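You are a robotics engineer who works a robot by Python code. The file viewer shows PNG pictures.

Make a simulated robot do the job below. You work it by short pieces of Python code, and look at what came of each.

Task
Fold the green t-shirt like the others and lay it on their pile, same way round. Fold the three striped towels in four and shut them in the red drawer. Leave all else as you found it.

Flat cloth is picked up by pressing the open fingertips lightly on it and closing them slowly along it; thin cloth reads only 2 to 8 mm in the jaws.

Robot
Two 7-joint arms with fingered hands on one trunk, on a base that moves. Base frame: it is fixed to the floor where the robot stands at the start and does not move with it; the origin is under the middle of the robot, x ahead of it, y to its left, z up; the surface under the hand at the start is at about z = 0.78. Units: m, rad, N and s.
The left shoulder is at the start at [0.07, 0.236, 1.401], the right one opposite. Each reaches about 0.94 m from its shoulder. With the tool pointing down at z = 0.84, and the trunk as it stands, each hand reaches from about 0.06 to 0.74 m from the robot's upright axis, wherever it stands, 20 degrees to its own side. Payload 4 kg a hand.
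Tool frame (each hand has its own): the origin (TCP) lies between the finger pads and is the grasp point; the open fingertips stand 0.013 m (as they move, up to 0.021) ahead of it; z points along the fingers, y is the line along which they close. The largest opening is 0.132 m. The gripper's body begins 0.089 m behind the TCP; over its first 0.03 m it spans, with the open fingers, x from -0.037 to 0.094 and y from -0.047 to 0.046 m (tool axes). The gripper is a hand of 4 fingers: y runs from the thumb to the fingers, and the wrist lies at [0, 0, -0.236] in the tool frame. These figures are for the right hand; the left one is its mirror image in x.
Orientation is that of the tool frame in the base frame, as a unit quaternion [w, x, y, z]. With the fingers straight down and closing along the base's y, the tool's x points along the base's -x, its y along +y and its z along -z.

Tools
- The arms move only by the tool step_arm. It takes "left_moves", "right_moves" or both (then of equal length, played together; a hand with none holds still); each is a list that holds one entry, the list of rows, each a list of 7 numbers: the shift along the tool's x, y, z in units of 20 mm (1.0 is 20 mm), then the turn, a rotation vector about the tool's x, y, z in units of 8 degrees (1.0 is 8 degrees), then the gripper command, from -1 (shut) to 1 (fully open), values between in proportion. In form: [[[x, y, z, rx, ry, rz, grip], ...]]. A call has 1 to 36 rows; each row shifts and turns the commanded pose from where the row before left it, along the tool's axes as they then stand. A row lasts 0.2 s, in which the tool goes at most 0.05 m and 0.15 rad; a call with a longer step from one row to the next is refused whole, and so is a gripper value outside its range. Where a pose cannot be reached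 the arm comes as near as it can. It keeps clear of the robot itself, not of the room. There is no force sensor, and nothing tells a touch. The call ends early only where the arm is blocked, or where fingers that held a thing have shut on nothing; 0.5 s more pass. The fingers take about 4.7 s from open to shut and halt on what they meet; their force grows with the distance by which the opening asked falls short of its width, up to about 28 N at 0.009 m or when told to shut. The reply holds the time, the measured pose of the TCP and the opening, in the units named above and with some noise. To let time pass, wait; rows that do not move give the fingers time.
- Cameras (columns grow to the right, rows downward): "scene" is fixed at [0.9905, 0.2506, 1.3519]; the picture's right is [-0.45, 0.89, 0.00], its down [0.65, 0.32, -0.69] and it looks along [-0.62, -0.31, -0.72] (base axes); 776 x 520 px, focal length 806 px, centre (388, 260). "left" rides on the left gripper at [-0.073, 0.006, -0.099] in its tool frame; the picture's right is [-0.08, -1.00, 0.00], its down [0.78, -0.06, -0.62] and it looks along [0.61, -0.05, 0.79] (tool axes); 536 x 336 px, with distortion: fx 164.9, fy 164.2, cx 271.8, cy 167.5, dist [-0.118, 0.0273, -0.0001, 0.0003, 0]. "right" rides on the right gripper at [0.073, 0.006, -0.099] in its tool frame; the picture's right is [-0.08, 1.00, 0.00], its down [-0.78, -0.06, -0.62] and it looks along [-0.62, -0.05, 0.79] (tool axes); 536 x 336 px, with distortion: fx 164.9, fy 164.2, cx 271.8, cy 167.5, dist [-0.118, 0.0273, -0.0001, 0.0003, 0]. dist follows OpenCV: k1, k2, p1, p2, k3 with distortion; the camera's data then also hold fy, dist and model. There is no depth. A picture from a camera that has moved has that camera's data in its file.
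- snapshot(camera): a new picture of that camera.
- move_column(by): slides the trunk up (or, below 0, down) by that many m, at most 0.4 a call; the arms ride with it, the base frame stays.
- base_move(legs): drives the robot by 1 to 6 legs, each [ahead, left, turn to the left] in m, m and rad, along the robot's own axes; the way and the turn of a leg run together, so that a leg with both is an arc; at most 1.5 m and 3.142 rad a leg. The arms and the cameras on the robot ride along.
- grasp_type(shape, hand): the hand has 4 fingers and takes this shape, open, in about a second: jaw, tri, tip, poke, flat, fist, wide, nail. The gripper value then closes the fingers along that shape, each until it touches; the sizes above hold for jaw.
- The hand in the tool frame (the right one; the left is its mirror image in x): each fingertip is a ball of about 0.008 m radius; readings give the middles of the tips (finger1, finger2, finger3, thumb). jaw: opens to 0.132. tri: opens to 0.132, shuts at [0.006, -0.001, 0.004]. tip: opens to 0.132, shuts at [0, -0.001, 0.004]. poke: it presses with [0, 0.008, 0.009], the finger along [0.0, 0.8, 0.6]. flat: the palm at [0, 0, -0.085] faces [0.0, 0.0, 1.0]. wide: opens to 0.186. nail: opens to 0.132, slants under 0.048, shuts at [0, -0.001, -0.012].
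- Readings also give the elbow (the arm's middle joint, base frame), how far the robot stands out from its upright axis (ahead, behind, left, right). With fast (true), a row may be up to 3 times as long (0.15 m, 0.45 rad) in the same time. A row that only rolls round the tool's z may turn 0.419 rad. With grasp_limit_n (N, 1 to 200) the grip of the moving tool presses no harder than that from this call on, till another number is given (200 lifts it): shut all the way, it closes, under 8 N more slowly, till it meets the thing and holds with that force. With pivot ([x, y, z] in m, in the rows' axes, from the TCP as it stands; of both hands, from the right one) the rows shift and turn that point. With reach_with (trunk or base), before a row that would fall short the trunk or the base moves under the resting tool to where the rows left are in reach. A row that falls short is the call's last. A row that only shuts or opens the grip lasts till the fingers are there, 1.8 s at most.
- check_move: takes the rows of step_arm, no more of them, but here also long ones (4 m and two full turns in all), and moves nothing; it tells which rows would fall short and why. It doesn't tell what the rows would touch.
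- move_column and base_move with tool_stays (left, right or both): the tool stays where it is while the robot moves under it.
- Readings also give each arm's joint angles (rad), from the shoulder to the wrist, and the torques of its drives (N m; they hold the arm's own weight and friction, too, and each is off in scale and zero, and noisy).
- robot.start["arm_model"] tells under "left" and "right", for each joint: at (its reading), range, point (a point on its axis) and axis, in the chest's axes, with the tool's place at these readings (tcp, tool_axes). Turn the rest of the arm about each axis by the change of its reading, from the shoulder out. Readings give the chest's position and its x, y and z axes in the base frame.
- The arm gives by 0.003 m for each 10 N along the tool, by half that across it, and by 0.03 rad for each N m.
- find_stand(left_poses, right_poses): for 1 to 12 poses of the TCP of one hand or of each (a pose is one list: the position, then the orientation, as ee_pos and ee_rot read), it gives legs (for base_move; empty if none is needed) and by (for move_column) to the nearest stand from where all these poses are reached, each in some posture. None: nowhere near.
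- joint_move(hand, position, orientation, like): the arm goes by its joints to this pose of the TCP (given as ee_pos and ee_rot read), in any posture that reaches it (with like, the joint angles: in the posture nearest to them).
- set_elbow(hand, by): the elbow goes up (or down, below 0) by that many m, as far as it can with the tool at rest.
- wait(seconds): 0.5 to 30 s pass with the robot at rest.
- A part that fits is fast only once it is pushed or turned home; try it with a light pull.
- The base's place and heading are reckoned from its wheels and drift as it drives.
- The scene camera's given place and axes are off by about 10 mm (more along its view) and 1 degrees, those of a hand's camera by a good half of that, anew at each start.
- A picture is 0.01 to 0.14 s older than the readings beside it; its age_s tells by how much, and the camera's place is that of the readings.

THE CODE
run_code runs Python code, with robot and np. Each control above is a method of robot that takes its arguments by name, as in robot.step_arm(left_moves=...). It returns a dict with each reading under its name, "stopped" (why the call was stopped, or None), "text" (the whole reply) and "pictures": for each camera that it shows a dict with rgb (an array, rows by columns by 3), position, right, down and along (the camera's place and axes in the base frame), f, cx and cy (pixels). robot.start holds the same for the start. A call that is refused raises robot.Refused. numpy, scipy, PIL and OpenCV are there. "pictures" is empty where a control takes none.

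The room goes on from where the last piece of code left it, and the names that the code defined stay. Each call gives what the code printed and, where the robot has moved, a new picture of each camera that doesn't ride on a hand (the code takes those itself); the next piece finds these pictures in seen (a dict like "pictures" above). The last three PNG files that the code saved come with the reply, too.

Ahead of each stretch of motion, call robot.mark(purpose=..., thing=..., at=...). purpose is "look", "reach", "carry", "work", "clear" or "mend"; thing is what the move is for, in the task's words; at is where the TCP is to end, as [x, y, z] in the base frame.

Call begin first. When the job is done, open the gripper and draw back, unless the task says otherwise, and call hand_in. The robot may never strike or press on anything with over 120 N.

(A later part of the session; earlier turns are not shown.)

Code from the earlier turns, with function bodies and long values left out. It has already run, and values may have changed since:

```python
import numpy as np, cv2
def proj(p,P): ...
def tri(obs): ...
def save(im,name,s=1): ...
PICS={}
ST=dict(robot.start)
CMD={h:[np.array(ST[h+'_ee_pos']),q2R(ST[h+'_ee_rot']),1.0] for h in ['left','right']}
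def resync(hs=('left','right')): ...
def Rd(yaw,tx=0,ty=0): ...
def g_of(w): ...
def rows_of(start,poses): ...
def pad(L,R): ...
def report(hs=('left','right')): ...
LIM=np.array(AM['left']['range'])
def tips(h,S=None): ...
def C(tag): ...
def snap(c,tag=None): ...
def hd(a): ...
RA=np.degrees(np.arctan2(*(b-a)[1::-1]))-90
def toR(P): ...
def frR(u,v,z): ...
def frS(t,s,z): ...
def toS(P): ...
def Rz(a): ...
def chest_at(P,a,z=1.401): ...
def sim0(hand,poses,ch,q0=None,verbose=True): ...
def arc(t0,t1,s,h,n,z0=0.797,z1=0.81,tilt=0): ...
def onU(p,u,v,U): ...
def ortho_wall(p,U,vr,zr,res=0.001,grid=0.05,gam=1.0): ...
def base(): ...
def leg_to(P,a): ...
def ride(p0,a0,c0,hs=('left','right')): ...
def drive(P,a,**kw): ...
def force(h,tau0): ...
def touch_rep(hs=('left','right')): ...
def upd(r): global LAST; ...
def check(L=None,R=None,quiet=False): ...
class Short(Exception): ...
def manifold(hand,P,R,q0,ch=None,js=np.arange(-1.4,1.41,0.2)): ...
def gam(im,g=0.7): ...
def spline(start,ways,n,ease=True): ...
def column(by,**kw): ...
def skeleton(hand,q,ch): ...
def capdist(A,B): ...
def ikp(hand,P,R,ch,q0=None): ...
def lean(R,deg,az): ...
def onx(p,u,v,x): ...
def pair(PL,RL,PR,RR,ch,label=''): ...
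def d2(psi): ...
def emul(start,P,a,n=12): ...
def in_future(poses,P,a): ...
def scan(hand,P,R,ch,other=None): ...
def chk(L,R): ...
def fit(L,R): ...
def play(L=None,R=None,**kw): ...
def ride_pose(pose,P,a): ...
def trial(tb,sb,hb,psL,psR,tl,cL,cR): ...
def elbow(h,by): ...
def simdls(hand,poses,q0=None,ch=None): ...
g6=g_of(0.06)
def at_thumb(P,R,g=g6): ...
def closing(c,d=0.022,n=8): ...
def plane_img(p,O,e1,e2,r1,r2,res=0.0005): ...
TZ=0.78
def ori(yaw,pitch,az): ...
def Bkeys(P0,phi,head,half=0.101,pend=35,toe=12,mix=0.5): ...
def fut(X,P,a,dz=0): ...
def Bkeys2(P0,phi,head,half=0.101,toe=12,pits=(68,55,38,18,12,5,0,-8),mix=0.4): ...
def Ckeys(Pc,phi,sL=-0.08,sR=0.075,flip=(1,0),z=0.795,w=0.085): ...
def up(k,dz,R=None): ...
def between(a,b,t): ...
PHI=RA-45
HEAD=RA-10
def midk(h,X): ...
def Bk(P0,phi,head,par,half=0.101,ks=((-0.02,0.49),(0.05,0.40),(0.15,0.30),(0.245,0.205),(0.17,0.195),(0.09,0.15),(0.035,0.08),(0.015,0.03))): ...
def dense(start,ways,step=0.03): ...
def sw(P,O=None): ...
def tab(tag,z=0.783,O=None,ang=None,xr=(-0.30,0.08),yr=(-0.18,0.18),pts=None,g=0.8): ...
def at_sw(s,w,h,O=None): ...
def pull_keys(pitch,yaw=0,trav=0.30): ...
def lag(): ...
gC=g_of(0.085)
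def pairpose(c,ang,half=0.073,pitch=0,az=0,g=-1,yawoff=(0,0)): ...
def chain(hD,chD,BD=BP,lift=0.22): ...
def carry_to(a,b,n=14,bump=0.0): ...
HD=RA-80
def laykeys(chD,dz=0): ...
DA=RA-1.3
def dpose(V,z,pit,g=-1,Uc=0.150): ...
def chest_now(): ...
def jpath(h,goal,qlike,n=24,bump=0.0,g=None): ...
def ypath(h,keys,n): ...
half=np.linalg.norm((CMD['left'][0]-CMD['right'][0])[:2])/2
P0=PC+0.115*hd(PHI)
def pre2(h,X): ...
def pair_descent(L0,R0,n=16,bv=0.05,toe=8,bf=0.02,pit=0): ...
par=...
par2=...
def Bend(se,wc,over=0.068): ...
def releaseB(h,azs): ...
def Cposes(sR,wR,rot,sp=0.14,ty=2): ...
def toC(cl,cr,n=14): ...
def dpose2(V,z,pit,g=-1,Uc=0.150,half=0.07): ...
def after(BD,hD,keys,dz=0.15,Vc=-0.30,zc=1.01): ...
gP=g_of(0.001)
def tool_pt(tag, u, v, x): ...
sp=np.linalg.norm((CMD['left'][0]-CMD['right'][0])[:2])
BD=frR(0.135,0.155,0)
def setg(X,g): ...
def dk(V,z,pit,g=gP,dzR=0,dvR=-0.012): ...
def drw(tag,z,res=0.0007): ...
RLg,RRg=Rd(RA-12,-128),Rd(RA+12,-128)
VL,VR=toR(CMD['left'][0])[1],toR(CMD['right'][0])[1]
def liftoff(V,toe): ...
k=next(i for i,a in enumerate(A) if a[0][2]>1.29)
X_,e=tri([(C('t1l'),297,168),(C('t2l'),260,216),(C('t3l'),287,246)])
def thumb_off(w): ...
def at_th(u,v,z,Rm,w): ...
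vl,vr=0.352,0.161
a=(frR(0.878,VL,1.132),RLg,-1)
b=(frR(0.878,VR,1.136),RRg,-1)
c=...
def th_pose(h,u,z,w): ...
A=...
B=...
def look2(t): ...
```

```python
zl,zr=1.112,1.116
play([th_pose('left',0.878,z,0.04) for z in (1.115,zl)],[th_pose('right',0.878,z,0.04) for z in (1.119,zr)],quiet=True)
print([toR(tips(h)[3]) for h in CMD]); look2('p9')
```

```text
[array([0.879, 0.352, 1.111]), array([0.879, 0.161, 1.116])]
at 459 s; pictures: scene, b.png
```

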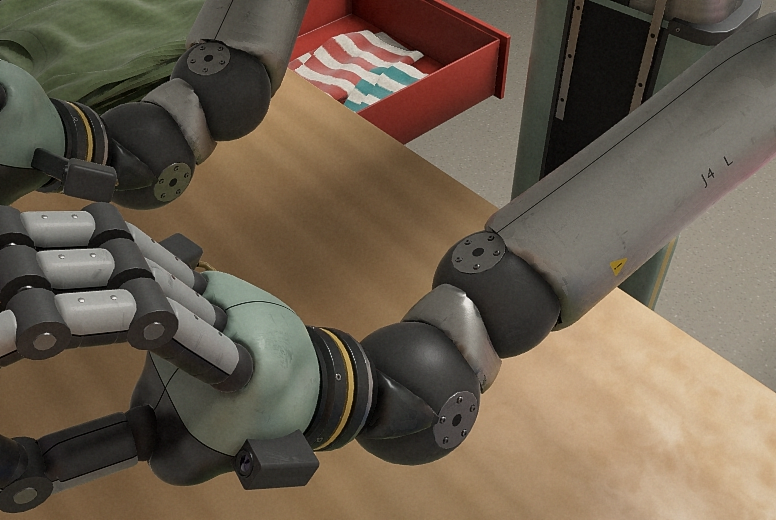

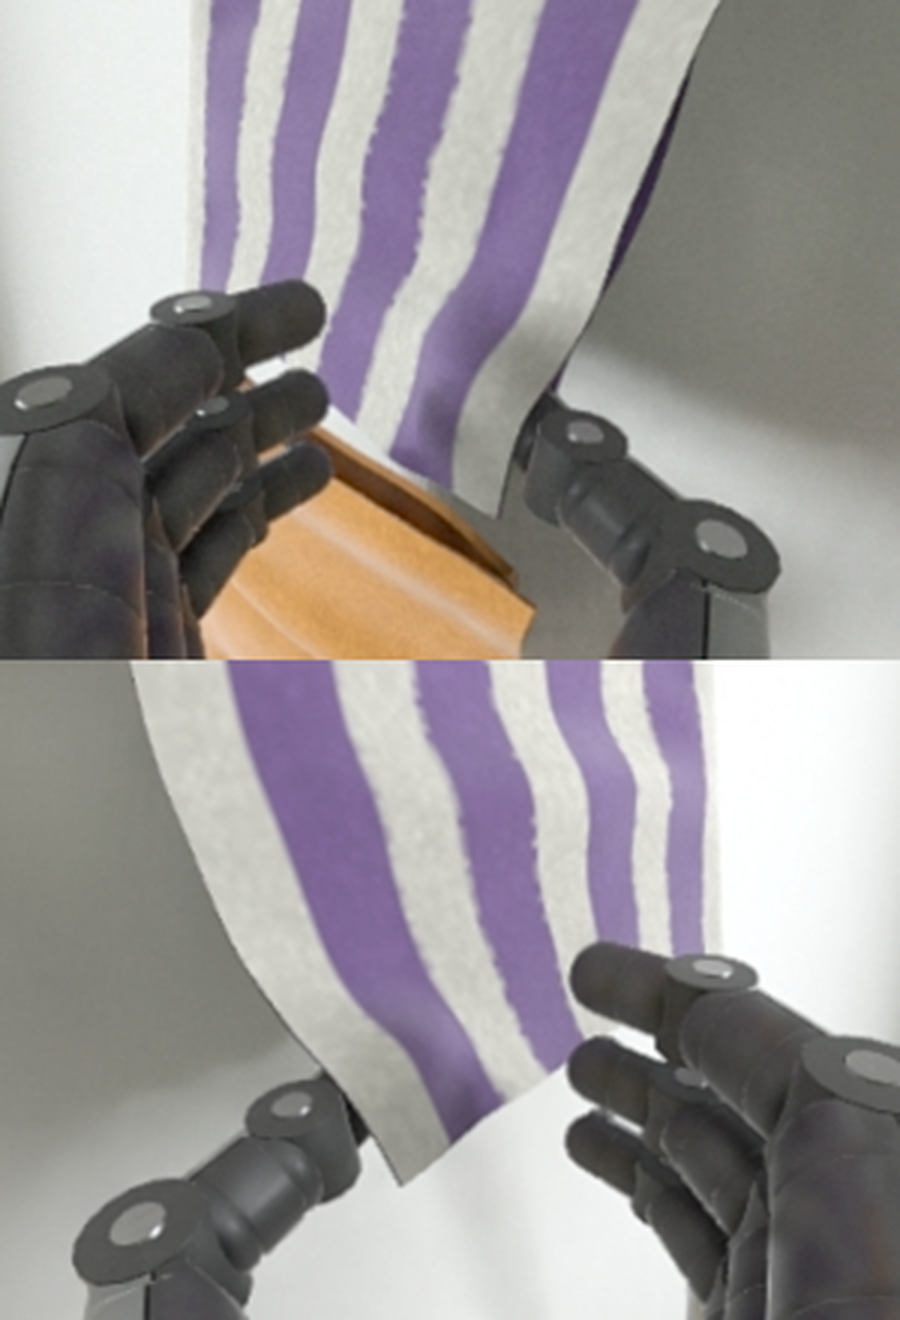

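```python
zl-=0.004; zr-=0.004
play([th_pose('left',0.878,zl,0.04)],[th_pose('right',0.878,zr,0.04)],quiet=True)
print([toR(tips(h)[3]) for h in CMD]); look2('pa')
```

```text
[array([0.879, 0.352, 1.107]), array([0.88 , 0.161, 1.113])]
at 460 s; pictures: scene, b.png
```

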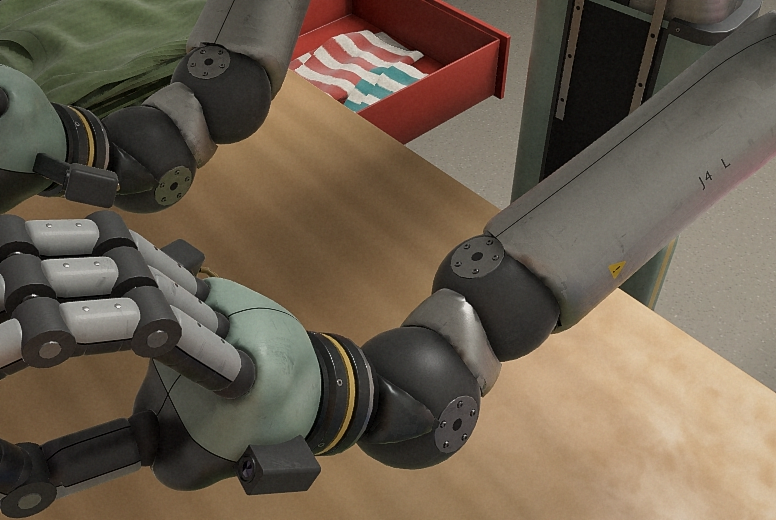

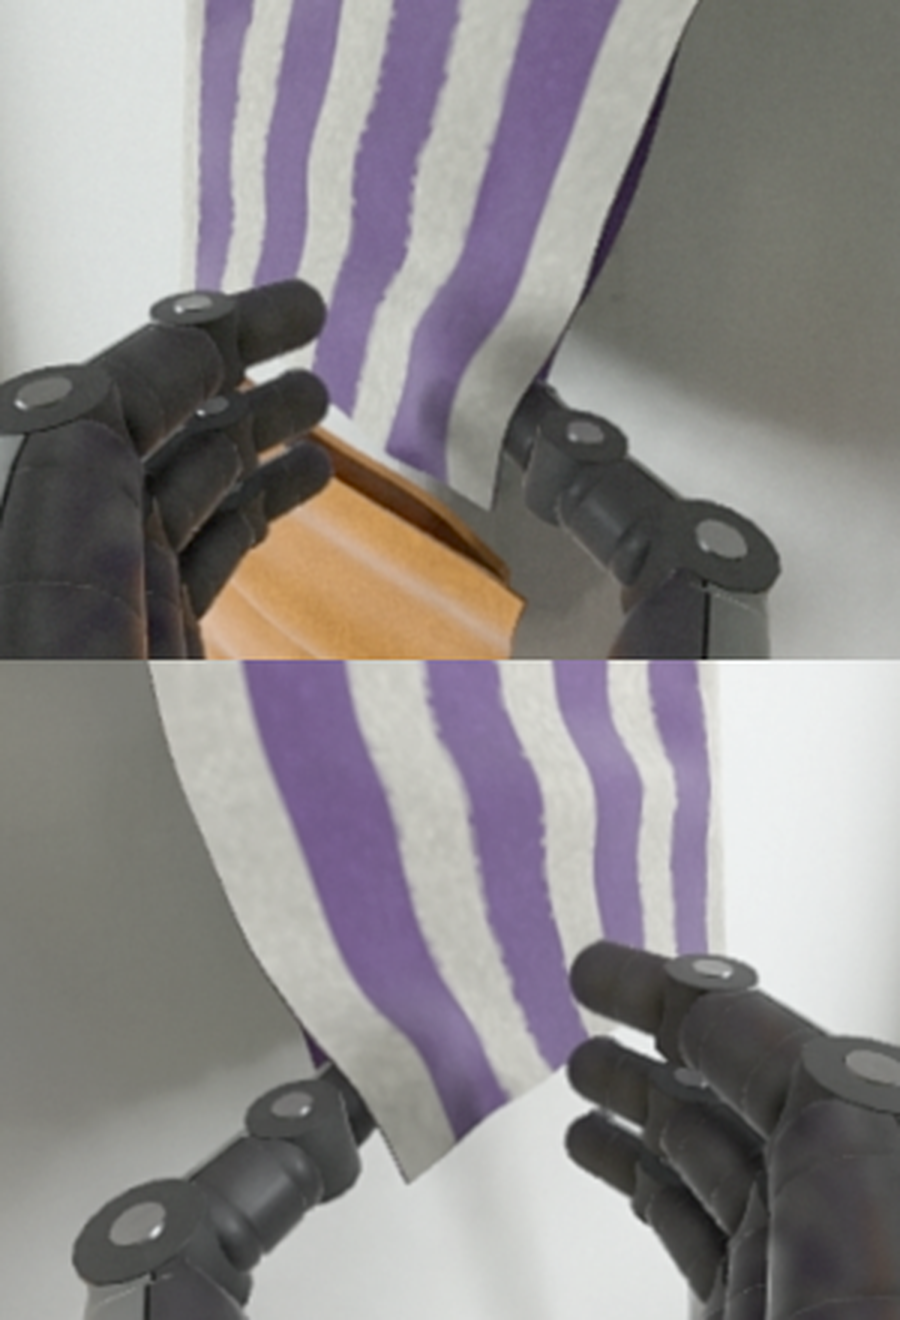

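```python
ims=[]
for t,x0,Vs in (('pal',130,np.linspace(0.25,0.375,14)),('par',110,np.linspace(0.144,0.27,14))):
    im=cv2.resize(gam(PICS[t]['rgb'][20:240,x0:x0+300],0.6),None,fx=3,fy=3,interpolation=cv2.INTER_CUBIC)
    for (U,z,col) in ((0.925,1.117,(0,255,0)),(0.912,1.115,(255,255,0)),(0.878,1.118,(255,0,0))):
        uv,ok=proj(C(t),np.array([frR(U,v,z) for v in Vs]))
        for a in uv: cv2.circle(im,(int((a[0]-x0+0.5)*3),int((a[1]-20+0.5)*3)),2,col,-1)
    ims.append(im)
save(np.vstack(ims),'b.png')
# earlier free-hanging view of the back hem's sliver
print([toR(onU(C('p2l'),u,v,U)) for U in (0.912,0.925) for u,v in ((311,10),(305,45),(298,78))])
print([toR(onU(C('pal'),130+u/3,20+v/3,U)) for U in (0.89,0.912,0.925) for u,v in ((660,120),(622,230),(552,375))])
```

```text
[array([0.912, 0.259, 1.111]), array([0.912, 0.279, 1.109]), array([0.912, 0.301, 1.108]), array([0.925, 0.253, 1.118]), array([0.925, 0.276, 1.116]), array([0.925, 0.3  , 1.115])]
[array([0.89 , 0.28 , 1.103]), array([0.89 , 0.304, 1.103]), array([0.89 , 0.342, 1.108]), array([0.912, 0.276, 1.109]), array([0.912, 0.303, 1.109]), array([0.912, 0.349, 1.115]), array([0.925, 0.273, 1.112]), array([0.925, 0.303, 1.112]), array([0.925, 0.353, 1.119])]
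at 460 s; pictures: b.png
```

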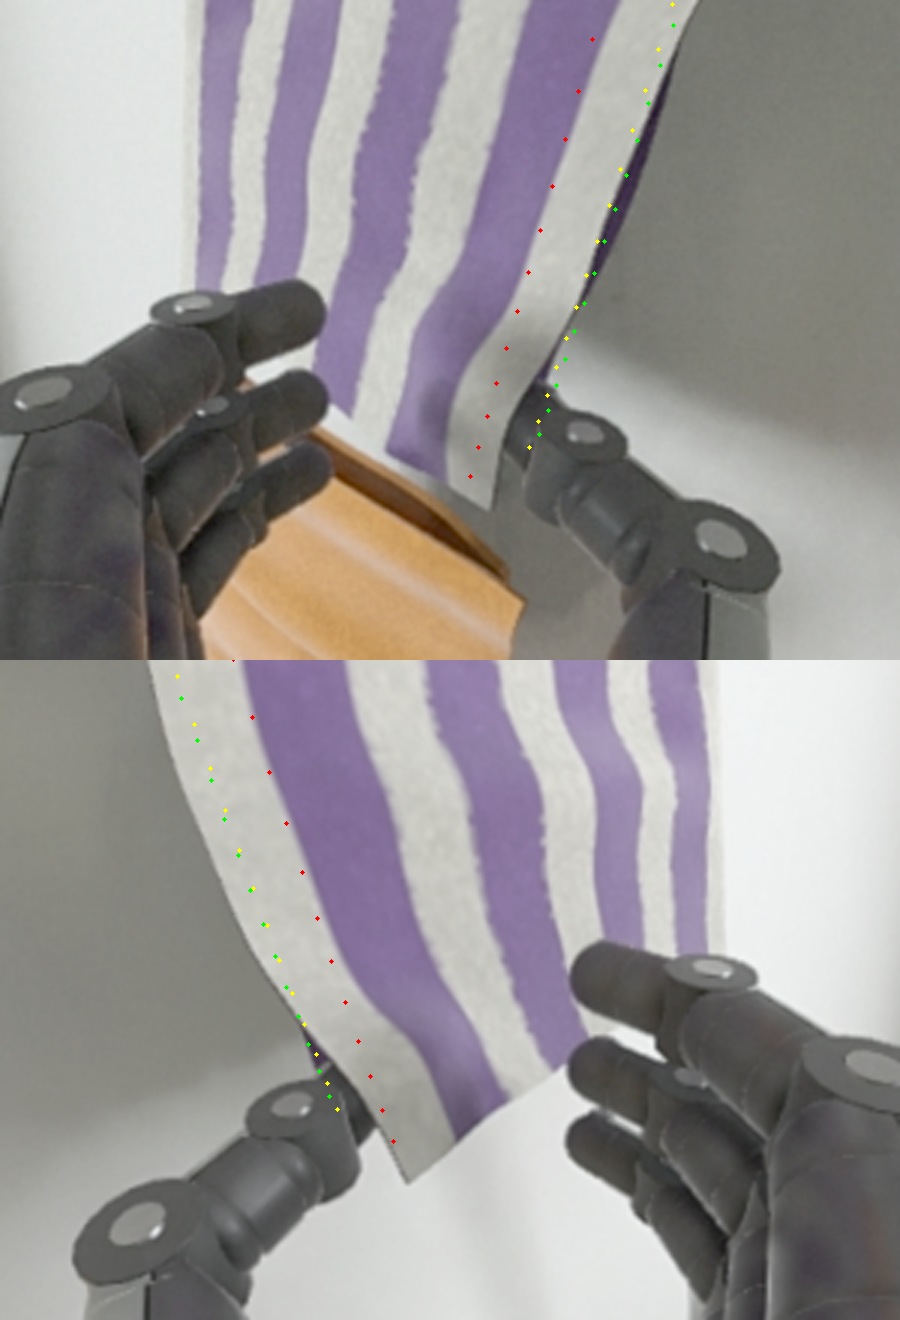

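```python
play([th_pose('left',u,z,0.04) for u,z in ((0.882,1.111),(0.886,1.116),(0.888,1.121))],[th_pose('right',u,z,0.04) for u,z in ((0.882,1.116),(0.886,1.121),(0.888,1.126))],quiet=True)
print([toR(tips(h)[3]) for h in CMD]); look2('pb')
```

```text
[array([0.889, 0.352, 1.12 ]), array([0.888, 0.161, 1.127])]
at 463 s; pictures: scene, b.png
```

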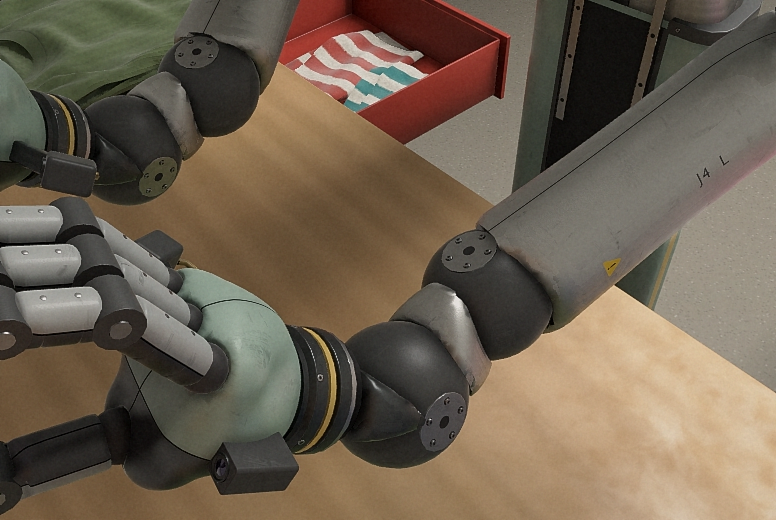

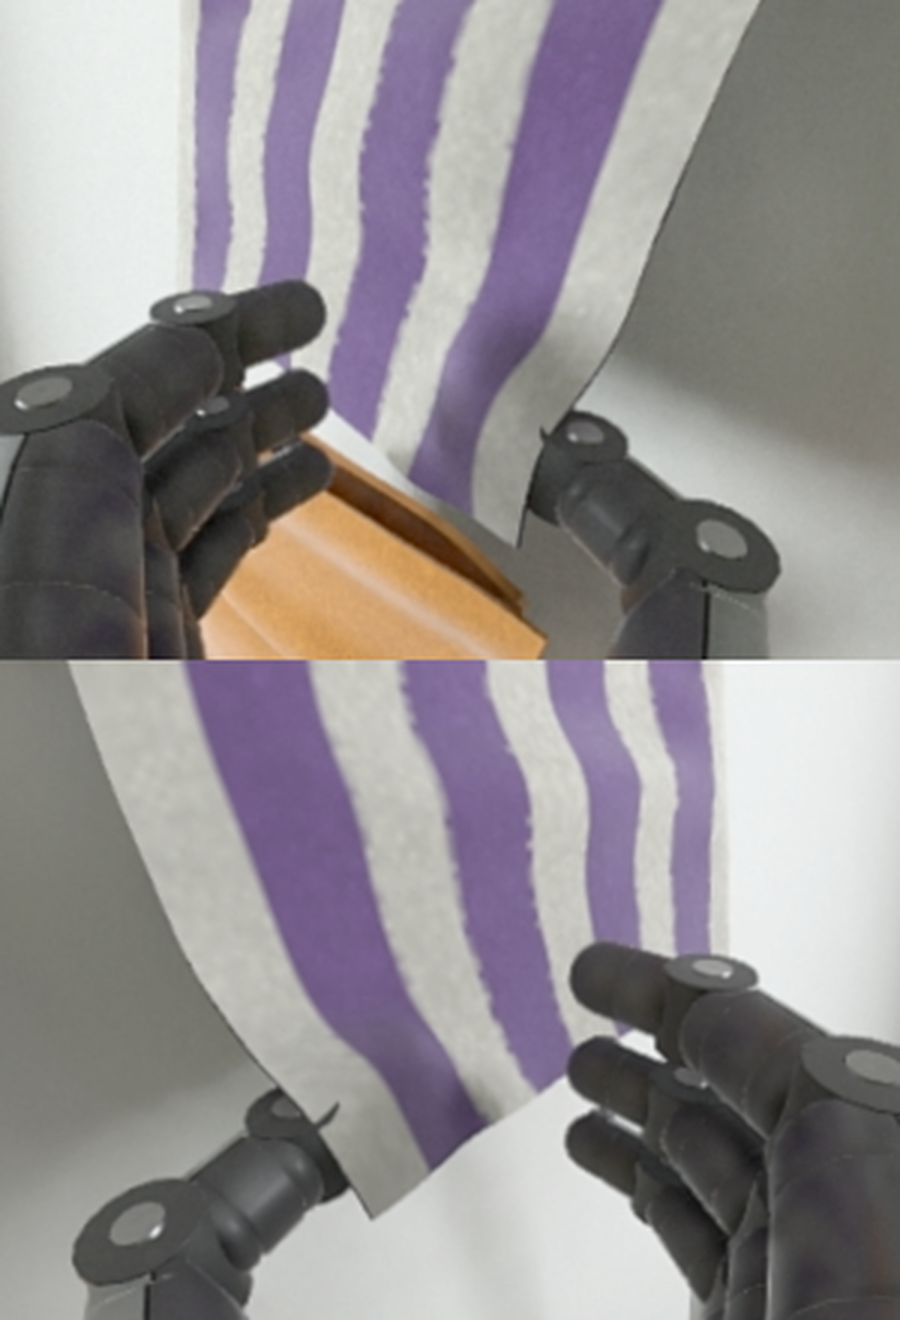

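```python
robot.mark(purpose='carry',thing='purple striped towel',at=[float(x) for x in frR(0.78,0.255,1.70)])
play(closing(CMD['left'],d=0.017,n=7),closing(CMD['right'],d=0.017,n=7),quiet=True)
VL,VR=toR(CMD['left'][0])[1],toR(CMD['right'][0])[1]; print(VL,VR,toR(CMD['left'][0]),toR(CMD['right'][0]))
play(spline(CMD['left'],[(frR(0.83,VL,1.16),Rd(RA-12,-120),-1),(frR(0.805,VL,1.22),Rd(RA-12,-112),-1)],7),spline(CMD['right'],[(frR(0.83,VR,1.164),Rd(RA+12,-120),-1),(frR(0.805,VR,1.22),Rd(RA+12,-112),-1)],7))
for c in ('left','right'): snap(c,'pc'+c[0])
save(np.vstack([gam(PICS['pcl']['rgb'],0.8),gam(PICS['pcr']['rgb'],0.8)]),'b.png',1.7)
```

```text
0.354 0.159 [0.878 0.354 1.129] [0.878 0.159 1.134]
left [0.8778 0.0438 1.2196] err mm [-0.5 -0.1 -0.4] rot err deg [-0.4  0.  -0.2] w 0.0 q [-0.01  0.38 -0.5   1.86  0.32  0.21  0.31]
right [ 0.8084 -0.1373  1.221 ] err mm [-0.4  1.   1. ] rot err deg [ 0.2 -0.2  0.1] w 0.0 q [-0.08  0.11 -0.57  1.86  0.47  0.22 -0.03]
at 467 s; pictures: scene, b.png
```

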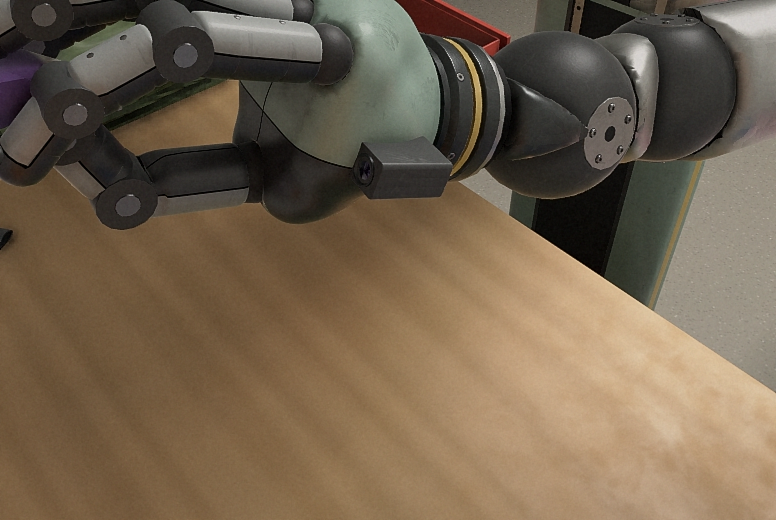

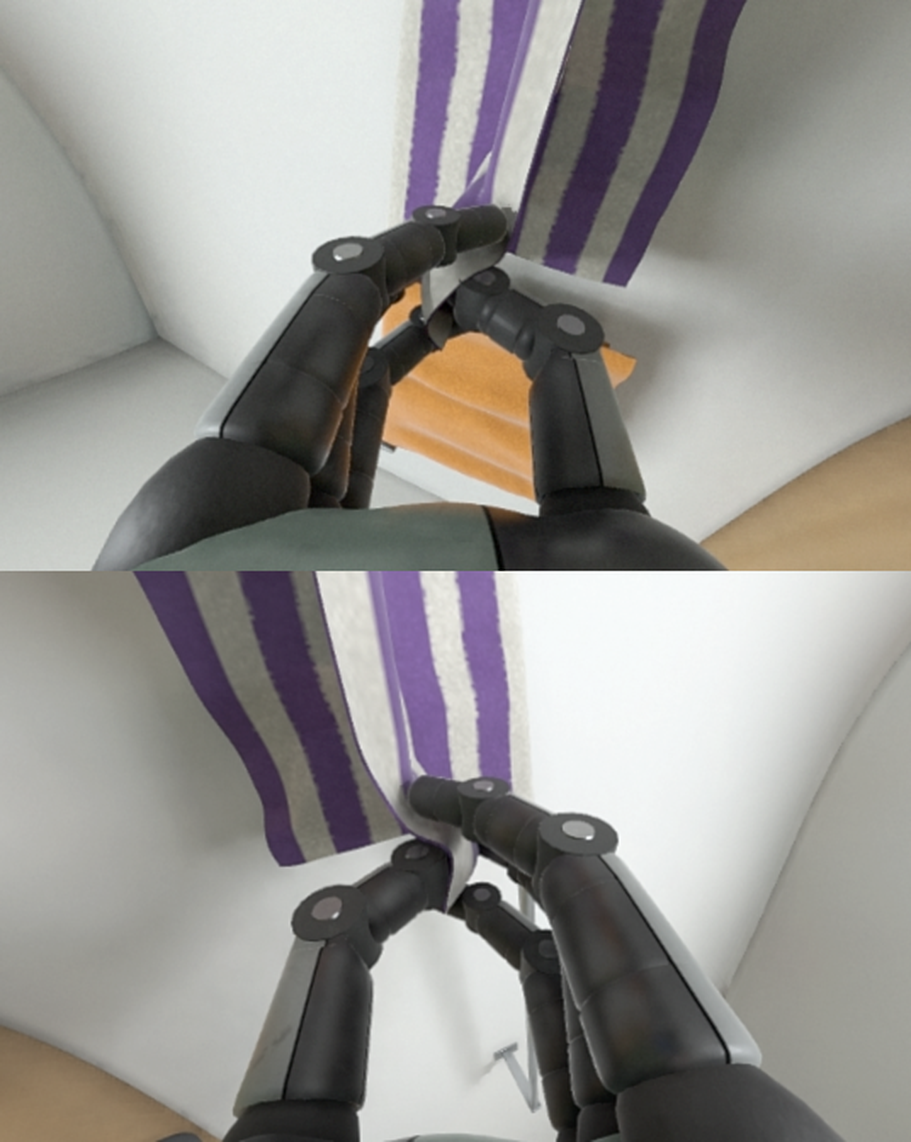

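```python
import inspect
print('RA',RA,'HEAD',HEAD,'PHI',PHI,'P0',P0,toR(P0),'half',half,'sp',sp,'gC',gC,'gP',gP,'g6',g6,'BD',BD,'HD',HD,'DA',DA)
report()
print(toR(CMD['left'][0]),toR(CMD['right'][0]),CMD['left'][2],CMD['right'][2])
snap('scene','s153'); snap('left','l153'); snap('right','r153')
from PIL import Image
Image.fromarray(PICS['s153']['rgb']).save('/tmp/s153.png')
Image.fromarray(np.hstack([PICS['l153']['rgb'],PICS['r153']['rgb']])).save('/tmp/h153.png')
```

```text
RA -20.873809443249826 HEAD -30.873809443249826 PHI -65.87380944324983 P0 [ 0.68490797 -0.22834429  0.78      ] [0.721 0.031 0.78 ] half 0.09627896966627761 sp 0.14080127840328724 gC 0.28787878787878785 gP -0.9848484848484849 g6 -0.09090909090909094 BD [0.1813678  0.09672498 0.        ] HD -100.87380944324983 DA -22.173809443249827
left [0.8778 0.0438 1.2196] err mm [-0.5 -0.1 -0.4] rot err deg [-0.4  0.  -0.2] w 0.0 q [-0.01  0.38 -0.5   1.86  0.32  0.21  0.31]
right [ 0.8084 -0.1373  1.221 ] err mm [-0.4  1.   1. ] rot err deg [ 0.2 -0.2  0.1] w 0.0 q [-0.08  0.11 -0.57  1.86  0.47  0.22 -0.03]
[0.805 0.354 1.22 ] [0.805 0.159 1.22 ] -1.0 -1.0
at 467 s; pictures: s153.png, h153.png
```

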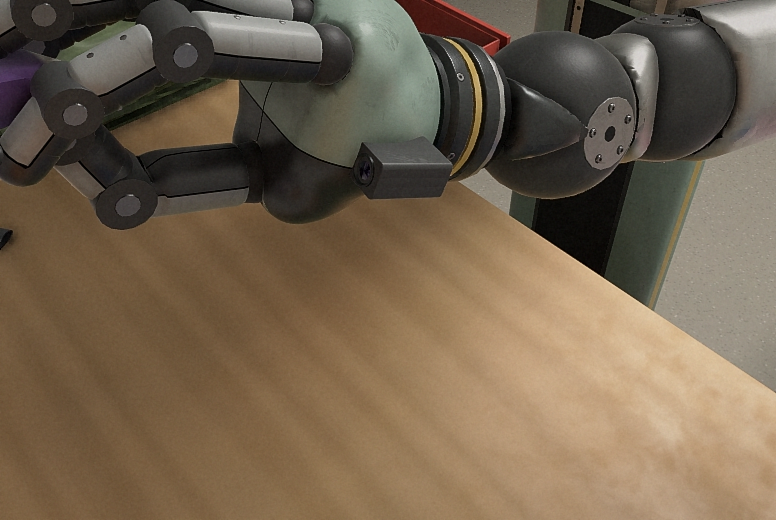

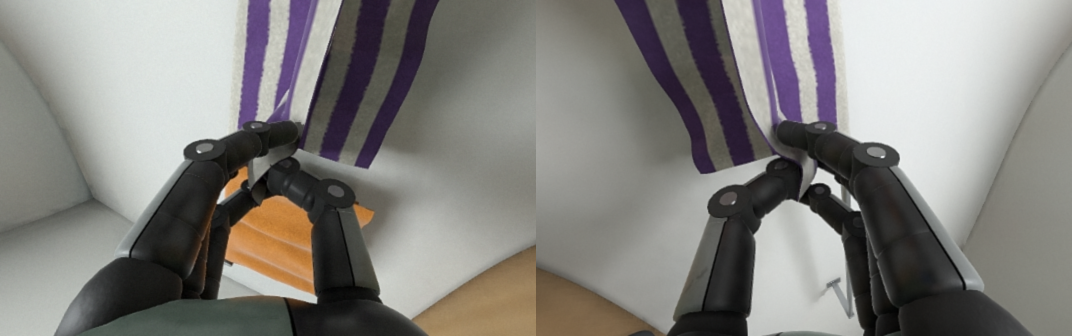

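```python
VL=toR(CMD['left'][0])[1]; VR=toR(CMD['right'][0])[1]
Lx=spline(CMD['left'],liftoff(VL,-12),18); Rx=spline(CMD['right'],liftoff(VR,12),18)
print(chk(Lx,Rx))
robot.mark(purpose='carry',thing='purple striped towel',at=[float(v) for v in Rx[-1][0]])
play(Lx,Rx)
snap('scene','s154'); snap('left','l154'); snap('right','r154')
Image.fromarray(np.hstack([PICS['l154']['rgb'],PICS['r154']['rgb']])).save('/tmp/h154.png')
```

```text
[]
left [0.8542 0.0543 1.7002] err mm [-0.7  1.5  0.2] rot err deg [-0.3 -0.  -0. ] w 0.0 q [ 1.15  0.42 -0.19  2.23 -0.99 -1.05  1.5 ]
right [ 0.7846 -0.1272  1.7   ] err mm [-0.9  2.2  0. ] rot err deg [ 0.  -0.1  0.1] w 0.0 q [ 1.09 -0.38 -0.52  2.19  1.49 -1.05 -1.3 ]
at 472 s; pictures: scene, h154.png
```

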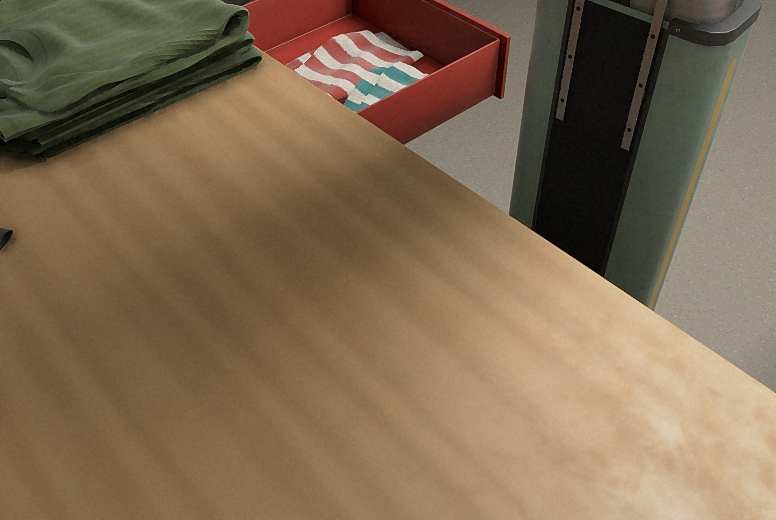

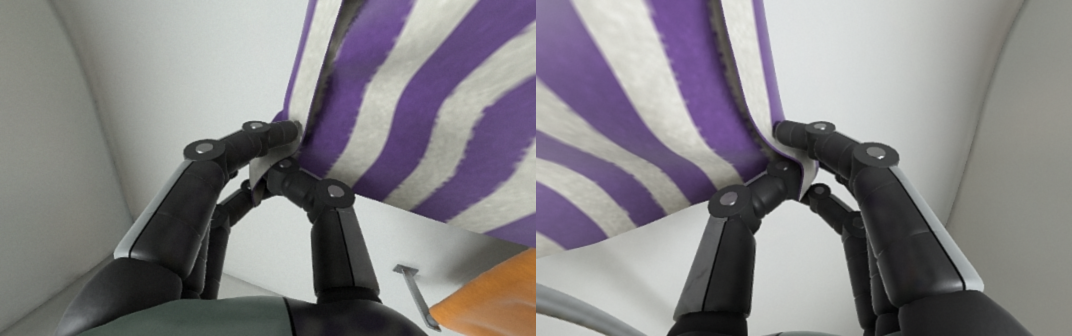

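```python
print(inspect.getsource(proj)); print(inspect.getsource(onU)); print([k for k in PICS][-60:])
ims=[]
for tag,V in (('l154',VL+0.028),('r154',VR-0.028)):
    p=C(tag); im=cv2.resize(p['rgb'],None,fx=2,fy=2,interpolation=cv2.INTER_CUBIC).copy()
    for z in np.arange(1.30,1.69,0.02):
        u=proj(p,frR(0.785,V,z)); cv2.circle(im,(int(u[0]*2),int(u[1]*2)),3,(255,0,0),-1)
    for Vx in np.arange(-0.2,0.7,0.02):
        u=proj(p,frR(0.905,Vx,1.32)); 
        if 0<u[0]<536 and 0<u[1]<336: cv2.circle(im,(int(u[0]*2),int(u[1]*2)),3,(0,255,0),-1)
    ims.append(im)
save(np.vstack(ims),'/tmp/a.png')
```

```text
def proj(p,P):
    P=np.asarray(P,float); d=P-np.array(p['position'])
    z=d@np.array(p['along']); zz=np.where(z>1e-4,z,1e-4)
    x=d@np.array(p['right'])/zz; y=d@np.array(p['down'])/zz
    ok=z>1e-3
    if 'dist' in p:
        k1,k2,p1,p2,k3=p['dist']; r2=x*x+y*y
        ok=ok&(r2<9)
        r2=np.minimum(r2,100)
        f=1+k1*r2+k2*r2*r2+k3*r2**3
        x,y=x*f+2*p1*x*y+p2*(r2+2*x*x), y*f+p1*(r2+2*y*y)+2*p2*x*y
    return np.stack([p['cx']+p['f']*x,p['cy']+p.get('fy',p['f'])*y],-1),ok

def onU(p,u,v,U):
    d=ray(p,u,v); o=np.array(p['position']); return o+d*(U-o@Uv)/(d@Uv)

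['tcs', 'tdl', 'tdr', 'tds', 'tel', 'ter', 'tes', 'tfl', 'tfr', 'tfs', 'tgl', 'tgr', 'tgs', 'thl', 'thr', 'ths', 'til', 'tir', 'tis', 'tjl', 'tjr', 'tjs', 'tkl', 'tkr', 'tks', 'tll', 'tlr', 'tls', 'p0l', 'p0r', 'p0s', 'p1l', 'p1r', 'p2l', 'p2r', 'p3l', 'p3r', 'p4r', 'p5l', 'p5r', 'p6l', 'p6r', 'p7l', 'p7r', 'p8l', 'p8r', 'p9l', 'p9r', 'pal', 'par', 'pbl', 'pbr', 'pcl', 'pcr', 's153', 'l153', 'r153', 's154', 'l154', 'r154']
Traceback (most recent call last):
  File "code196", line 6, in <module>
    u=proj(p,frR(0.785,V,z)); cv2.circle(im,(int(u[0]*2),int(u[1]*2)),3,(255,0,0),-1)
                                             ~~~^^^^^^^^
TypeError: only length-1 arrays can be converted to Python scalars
at 472 s; pictures: none, as the robot has not moved
```

```python
ims=[]
for tag,V in (('l154',VL+0.028),('r154',VR-0.028)):
    p=C(tag); im=cv2.resize(p['rgb'],None,fx=2,fy=2,interpolation=cv2.INTER_CUBIC).copy()
    for z in np.arange(1.30,1.69,0.02):
        u,ok=proj(p,frR(0.785,V,z)); cv2.circle(im,(int(u[0]*2),int(u[1]*2)),3,(255,0,0),-1)
    for Vx in np.arange(-0.2,0.7,0.02):
        u,ok=proj(p,frR(0.905,Vx,1.32)); 
        if ok and 0<u[0]<536 and 0<u[1]<336: cv2.circle(im,(int(u[0]*2),int(u[1]*2)),3,(0,255,0),-1)
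    ims.append(im)
save(np.vstack(ims),'/tmp/a.png')
print([k for k in PICS][:-60])
```

```text
['left0', 'right0', 'scene0', 'left1', 'right1', 'scene1', 'left2', 'right2', 'left3', 'right3', 'scene3', 'left4', 'scene5', 'left5', 'left6', 'right6', 'left7', 'right7', 'scene7', 'scene8', 'left8', 'right8', 'left9', 'right9', 'left10', 'right10', 'left11', 'right11', 'n0l', 'n0r', 'n0s', 'n1l', 'n1r', 'n2l', 'n2r', 'n2lo', 'n2ro', 'n3l0', 'n3r0', 'n3l1', 'n3r1', 'n3l2', 'n3r2', 'n4l', 'n4r', 'n5l', 'n5r', 'n5s', 'n6s', 'n6r', 'n6l', 'n7l', 'n7r', 'n7s', 'n8l', 'n8r', 'n8s', 'n9l', 'n9r', 'n9s', 'm0l', 'm0r', 'm0s', 'd0r', 'd0l', 'd0s', 'd1r', 'd2r', 'd3r', 'd4l', 'd4r', 'd4s', 'd5r', 'd6r', 'd6s', 'd7r', 'd7l', 'm1l', 'm1r', 'm1s', 'm2l', 'm2r', 'm2s', 'm3l', 'm3r', 'm3s', 'm4l', 'm4r', 'm4s', 'm5l', 'm5r', 'm5s', 'm6l', 'm6r', 'm6s', 'm7l', 'm7r', 'm7s', 'm8l', 'm8r', 'm8s', 't0l', 't0r', 't0s', 't1l', 't1r', 't2l', 't2r', 't3l', 't3r', 't4l', 't4r', 't5l', 't5r', 't6l', 't6r', 't6s', 't7l', 't7r', 't7s', 't8l', 't8r', 't8s', 't9s', 'tal', 'tar', 'tas', 'tbl', 'tbr', 'tbs', 'tcl', 'tcr']
at 472 s; pictures: a.png
```

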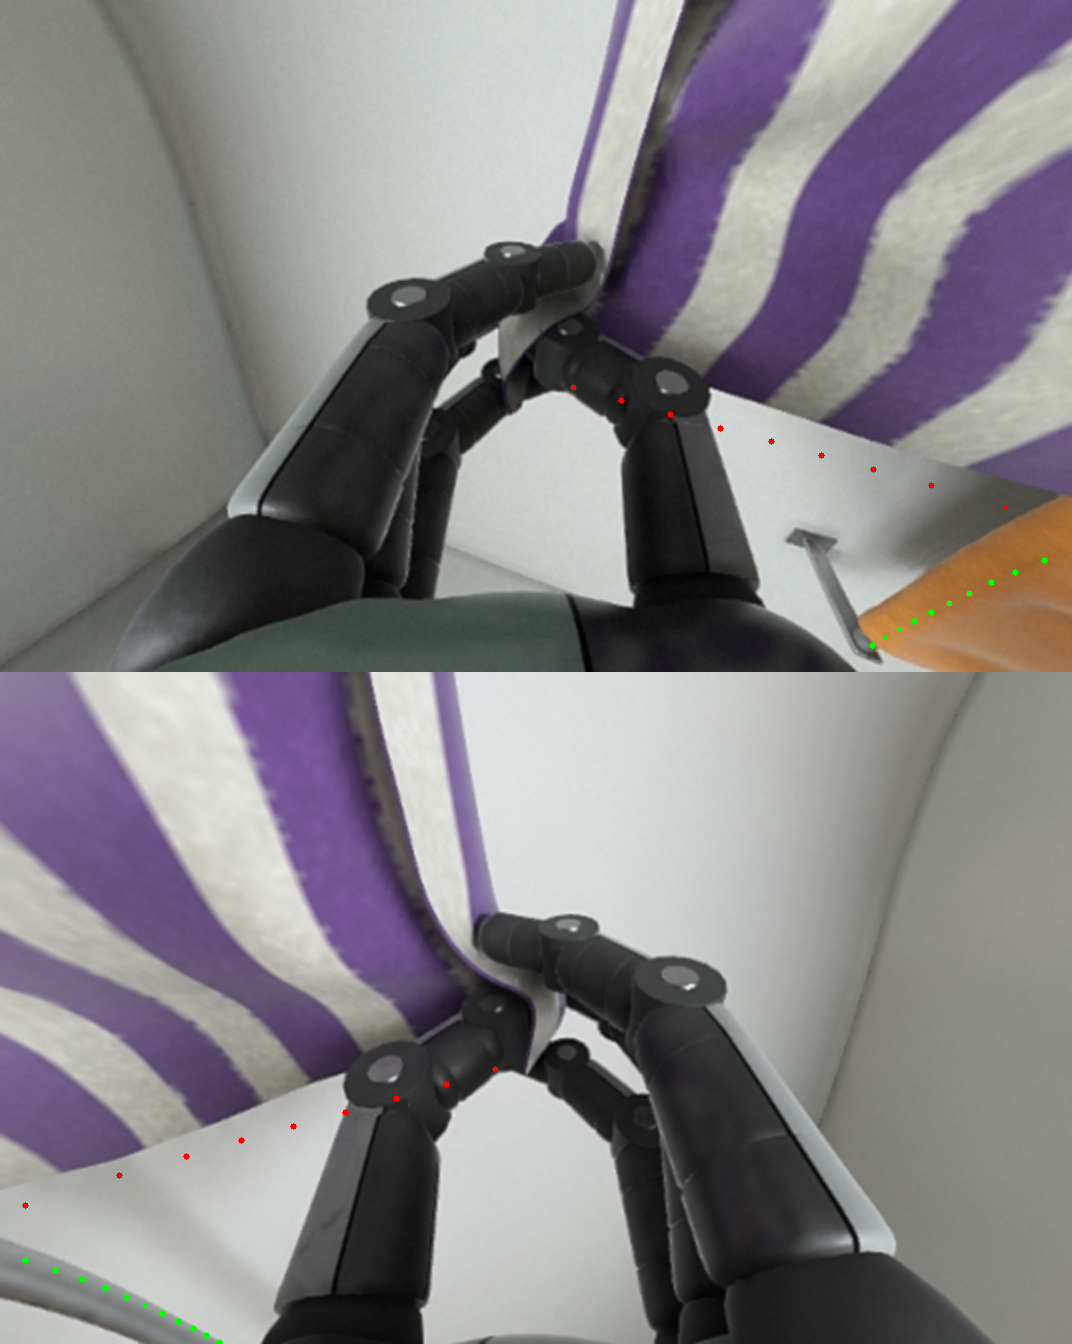

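```python
rows=[]
for t in ('t4','t5','t6'):
    print(t,toR(np.array(PICS[t+'l']['position'])),toR(np.array(PICS[t+'r']['position'])))
    rows.append(np.hstack([PICS[t+'l']['rgb'],PICS[t+'r']['rgb']]))
save(np.vstack(rows),'/tmp/a.png')
```

```text
t4 [0.719 0.017 1.11 ] [ 0.717 -0.068  1.117]
t5 [0.632 0.017 1.683] [ 0.629 -0.072  1.687]
t6 [0.548 0.235 1.059] [0.48  0.19  1.078]
at 472 s; pictures: a.png
```

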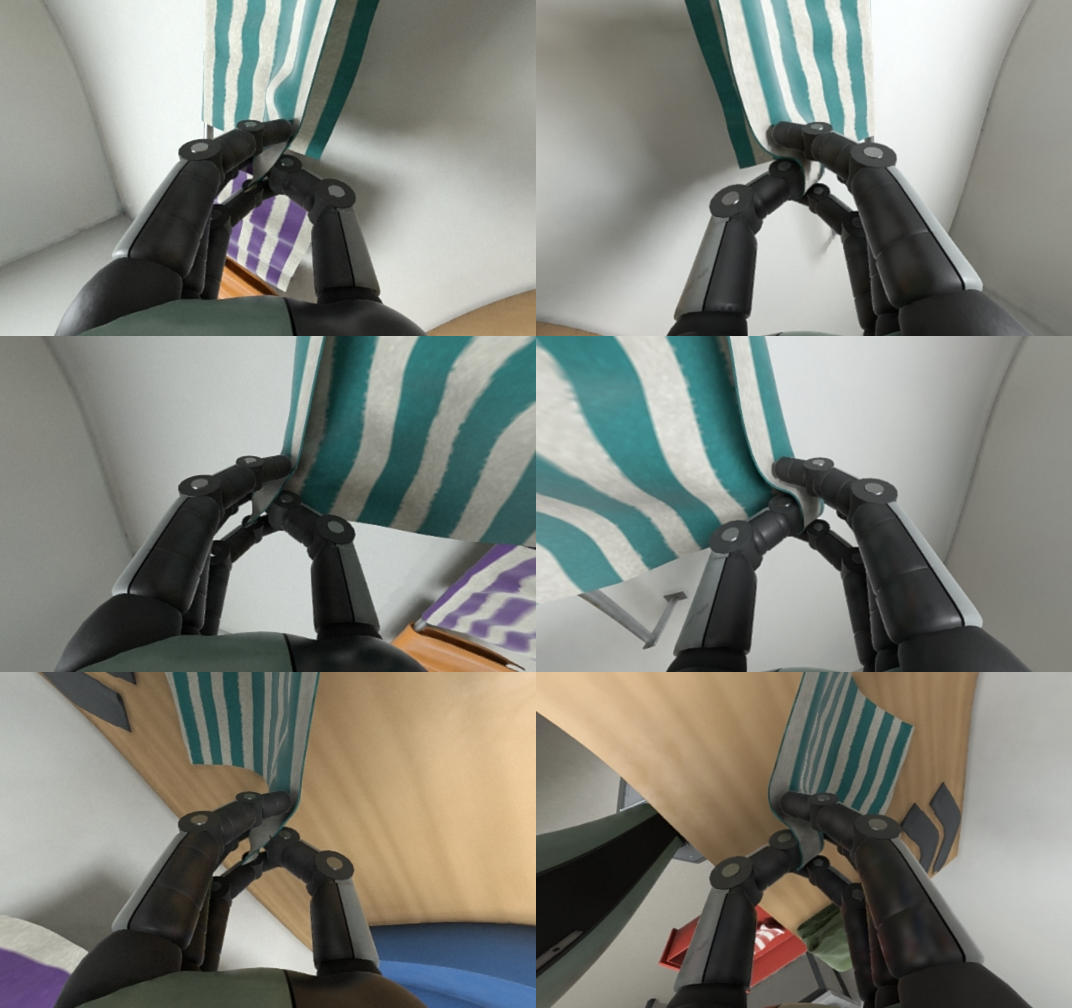

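```python
PC=frR(0.64,0.112,TZ); P0=PC+0.115*hd(PHI)
half=np.linalg.norm(CMD['left'][0]-CMD['right'][0])/2; print('half',half)
robot.mark(purpose='carry',thing='purple striped towel',at=[float(v) for v in at_sw(-0.025,-half,0.44)])
drive(frR(0.135,0.14,0),HEAD)
resync(); CMD['left'][2]=-1; CMD['right'][2]=-1
print(toR(CMD['left'][0]),toR(CMD['right'][0]),ST['chest position'])
KS=((-0.025,0.44),(0.03,0.395),(0.125,0.30),(0.228,0.19),(0.16,0.165),(0.105,0.122),(0.068,0.073),(0.052,0.032))
L,R=Bk(P0,PHI,HEAD,par,ks=KS,half=half)
print(toR(L[0][0]),toR(R[0][0]))
```

```text
half 0.09749999999999999
base [0.137 0.144 0.   ] -30.83 wanted [0.135 0.14  0.   ] -30.87
left [ 0.7527 -0.1136  1.7005] err mm [-6.1 -3.6  0.5] rot err deg [-0.3 -0.1 -0.2] w 0.0 q [ 1.14  0.42 -0.19  2.23 -0.98 -1.04  1.48]
right [ 0.6363 -0.269   1.7003] err mm [-5.7 -2.9  0.3] rot err deg [ 0.1 -0.1 -0.1] w 0.0 q [ 1.09 -0.38 -0.52  2.18  1.48 -1.05 -1.29]
[0.744 0.162 1.7  ] [ 0.69  -0.025  1.7  ] [0.1801, 0.0829, 1.4505]
[0.808 0.082 1.22 ] [ 0.67  -0.056  1.22 ]
at 474 s; pictures: scene
```

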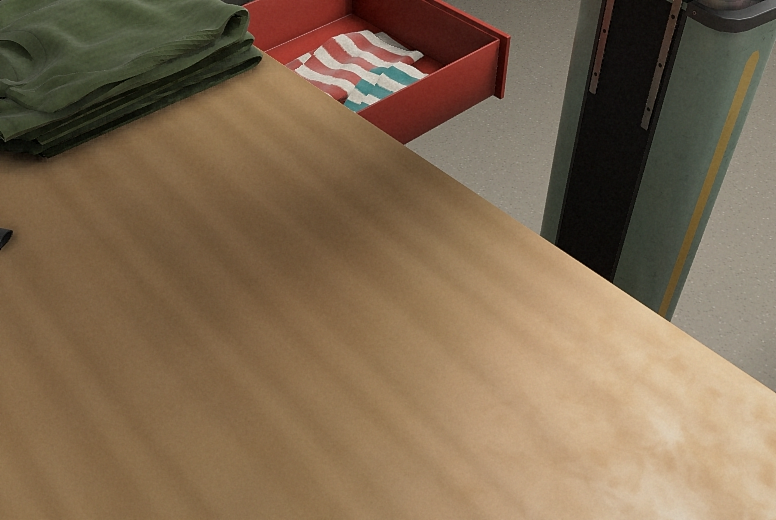

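```python
KT=((-0.018,0.408),(0.03,0.394),(0.075,0.378),(0.115,0.345),(0.175,0.27),(0.24,0.185))
LT,RT=Bk(P0,PHI,HEAD,par2,ks=KT,half=half)
for bv in (0.03,0.0,0.05):
  for pl,pr in ((10,0),(0,0),(10,10)):
    Lx,_=pair_descent(L[0],R[0],15,bv,8,0.02,pl); _,Rx=pair_descent(L[0],R[0],15,bv,8,0.02,pr)
    Lx2,Rx2=fit(Lx,Rx)
    print(bv,pl,pr,len(Lx2),chk(Lx2,Rx2))
```

```text
0.03 10 0 15 [('right', "row 1, 2, 3, 4, 5, 6, 7, 8, 9, 10, 11 (row 1: the arm would meet the robot's body; short b")]
0.03 0 0 15 [('right', "row 1, 2, 3, 4, 5, 6, 7, 8, 9, 10, 11 (row 1: the arm would meet the robot's body; short b")]
0.03 10 10 15 [('right', "row 12, 13, 14, 15 (row 12: the arm would meet the robot's body; short by 0.004 m and 0.01")]
0.0 10 0 15 [('right', "row 1, 2, 3, 4, 5, 6, 7, 8, 9, 10, 11 (row 1: the arm would meet the robot's body; short b")]
0.0 0 0 15 [('right', "row 1, 2, 3, 4, 5, 6, 7, 8, 9, 10, 11 (row 1: the arm would meet the robot's body; short b")]
0.0 10 10 15 [('right', "row 14, 15 (row 14: the arm would meet the robot's body; short by 0.024 m and 0.07 rad; an")]
0.05 10 0 15 [('right', "row 1, 2, 3, 4, 5, 6, 7, 8, 9, 10, 11 (row 1: the arm would meet the robot's body; short b")]
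0.05 0 0 15 [('right', "row 1, 2, 3, 4, 5, 6, 7, 8, 9, 10, 11 (row 1: the arm would meet the robot's body; short b")]
0.05 10 10 15 [('right', "row 11, 12, 13, 14, 15 (row 11: the arm would meet the robot's body; short by 0.028 m and ")]
at 477 s; pictures: scene
```

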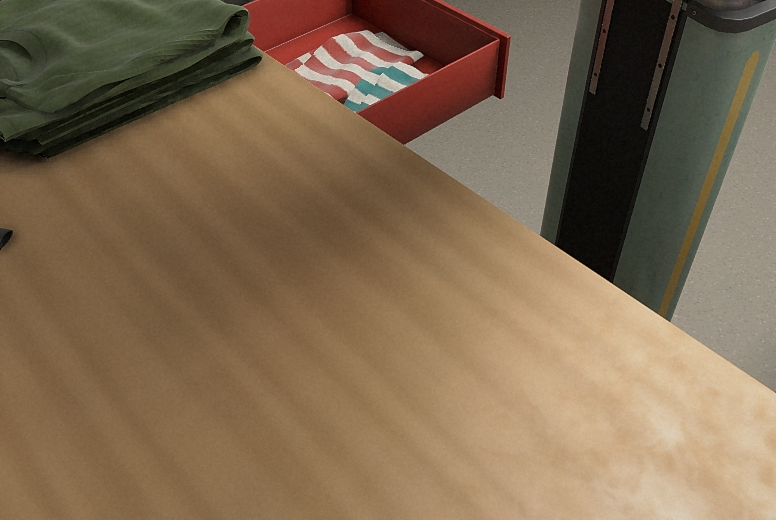

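```python
cp=np.array(ST['chest position']); M=Rz(-base()[1])
print('elbows rel chest',np.round(M@(np.array(ST['left_elbow'])-cp),3),np.round(M@(np.array(ST['right_elbow'])-cp),3))
def chkfull(L,R):
    L,R=pad(L,R); kw={}
    if L: kw['left_moves']=[rows_of(CMD['left'],L)]
    if R: kw['right_moves']=[rows_of(CMD['right'],R)]
    r=robot.check_move(**kw); return r['text']
Lx,Rx=pair_descent(L[0],R[0],15,0.0,8,0.02,10)
print(chkfull(Lx,Rx))
print(np.round(simdls('right',Rx),2))
print(LIM)
```

```text
elbows rel chest [ 0.37   0.371 -0.103] [ 0.36  -0.095 -0.121]
right hand would fall short: row 14, 15 (row 14: the arm would meet the robot's body; short by 0.024 m and 0.07 rad; another posture of the arm reaches the last pose; with reach_with the robot looks for a place from which the rows are in reach)
left fingertips at the last pose, as now bent (base frame): [[0.763, -0.216, 1.206], [0.79, -0.224, 1.227], [0.802, -0.194, 1.214], [0.785, -0.212, 1.221]]
right fingertips at the last pose, as now bent (base frame): [[0.617, -0.269, 1.214], [0.615, -0.298, 1.226], [0.589, -0.305, 1.207], [0.607, -0.291, 1.217]]
[[ 1.02 -0.33 -0.56  2.21  1.41 -1.04 -1.19]
 [ 0.95 -0.29 -0.59  2.24  1.38 -1.02 -1.15]
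 [ 0.87 -0.25 -0.63  2.27  1.35 -0.99 -1.09]
 [ 0.79 -0.2  -0.67  2.3   1.32 -0.95 -1.02]
 [ 0.7  -0.15 -0.71  2.33  1.3  -0.92 -0.96]
 [ 0.62 -0.1  -0.74  2.35  1.29 -0.88 -0.9 ]
 [ 0.53 -0.06 -0.77  2.36  1.28 -0.84 -0.85]
 [ 0.46 -0.05 -0.79  2.36  1.31 -0.83 -0.84]
 [ 0.4  -0.03 -0.81  2.36  1.34 -0.82 -0.83]
 [ 0.34 -0.03 -0.81  2.35  1.38 -0.82 -0.84]
 [ 0.29 -0.05 -0.8   2.34  1.43 -0.84 -0.87]
 [ 0.26 -0.07 -0.78  2.32  1.47 -0.86 -0.9 ]
 [ 0.2  -0.12 -0.74  2.31  1.47 -0.87 -0.94]
 [ 0.16 -0.16 -0.7   2.29  1.47 -0.89 -0.97]
 [ 0.14 -0.19 -0.67  2.27  1.47 -0.9  -1.  ]]
[[-1.15192  2.96706]
 [-0.40143  2.56563]
 [-2.56563  2.56563]
 [ 0.03491  2.51327]
 [-1.46608  1.46608]
 [-2.00713  2.00713]
 [-3.00197  3.00197]]
at 477 s; pictures: scene
```

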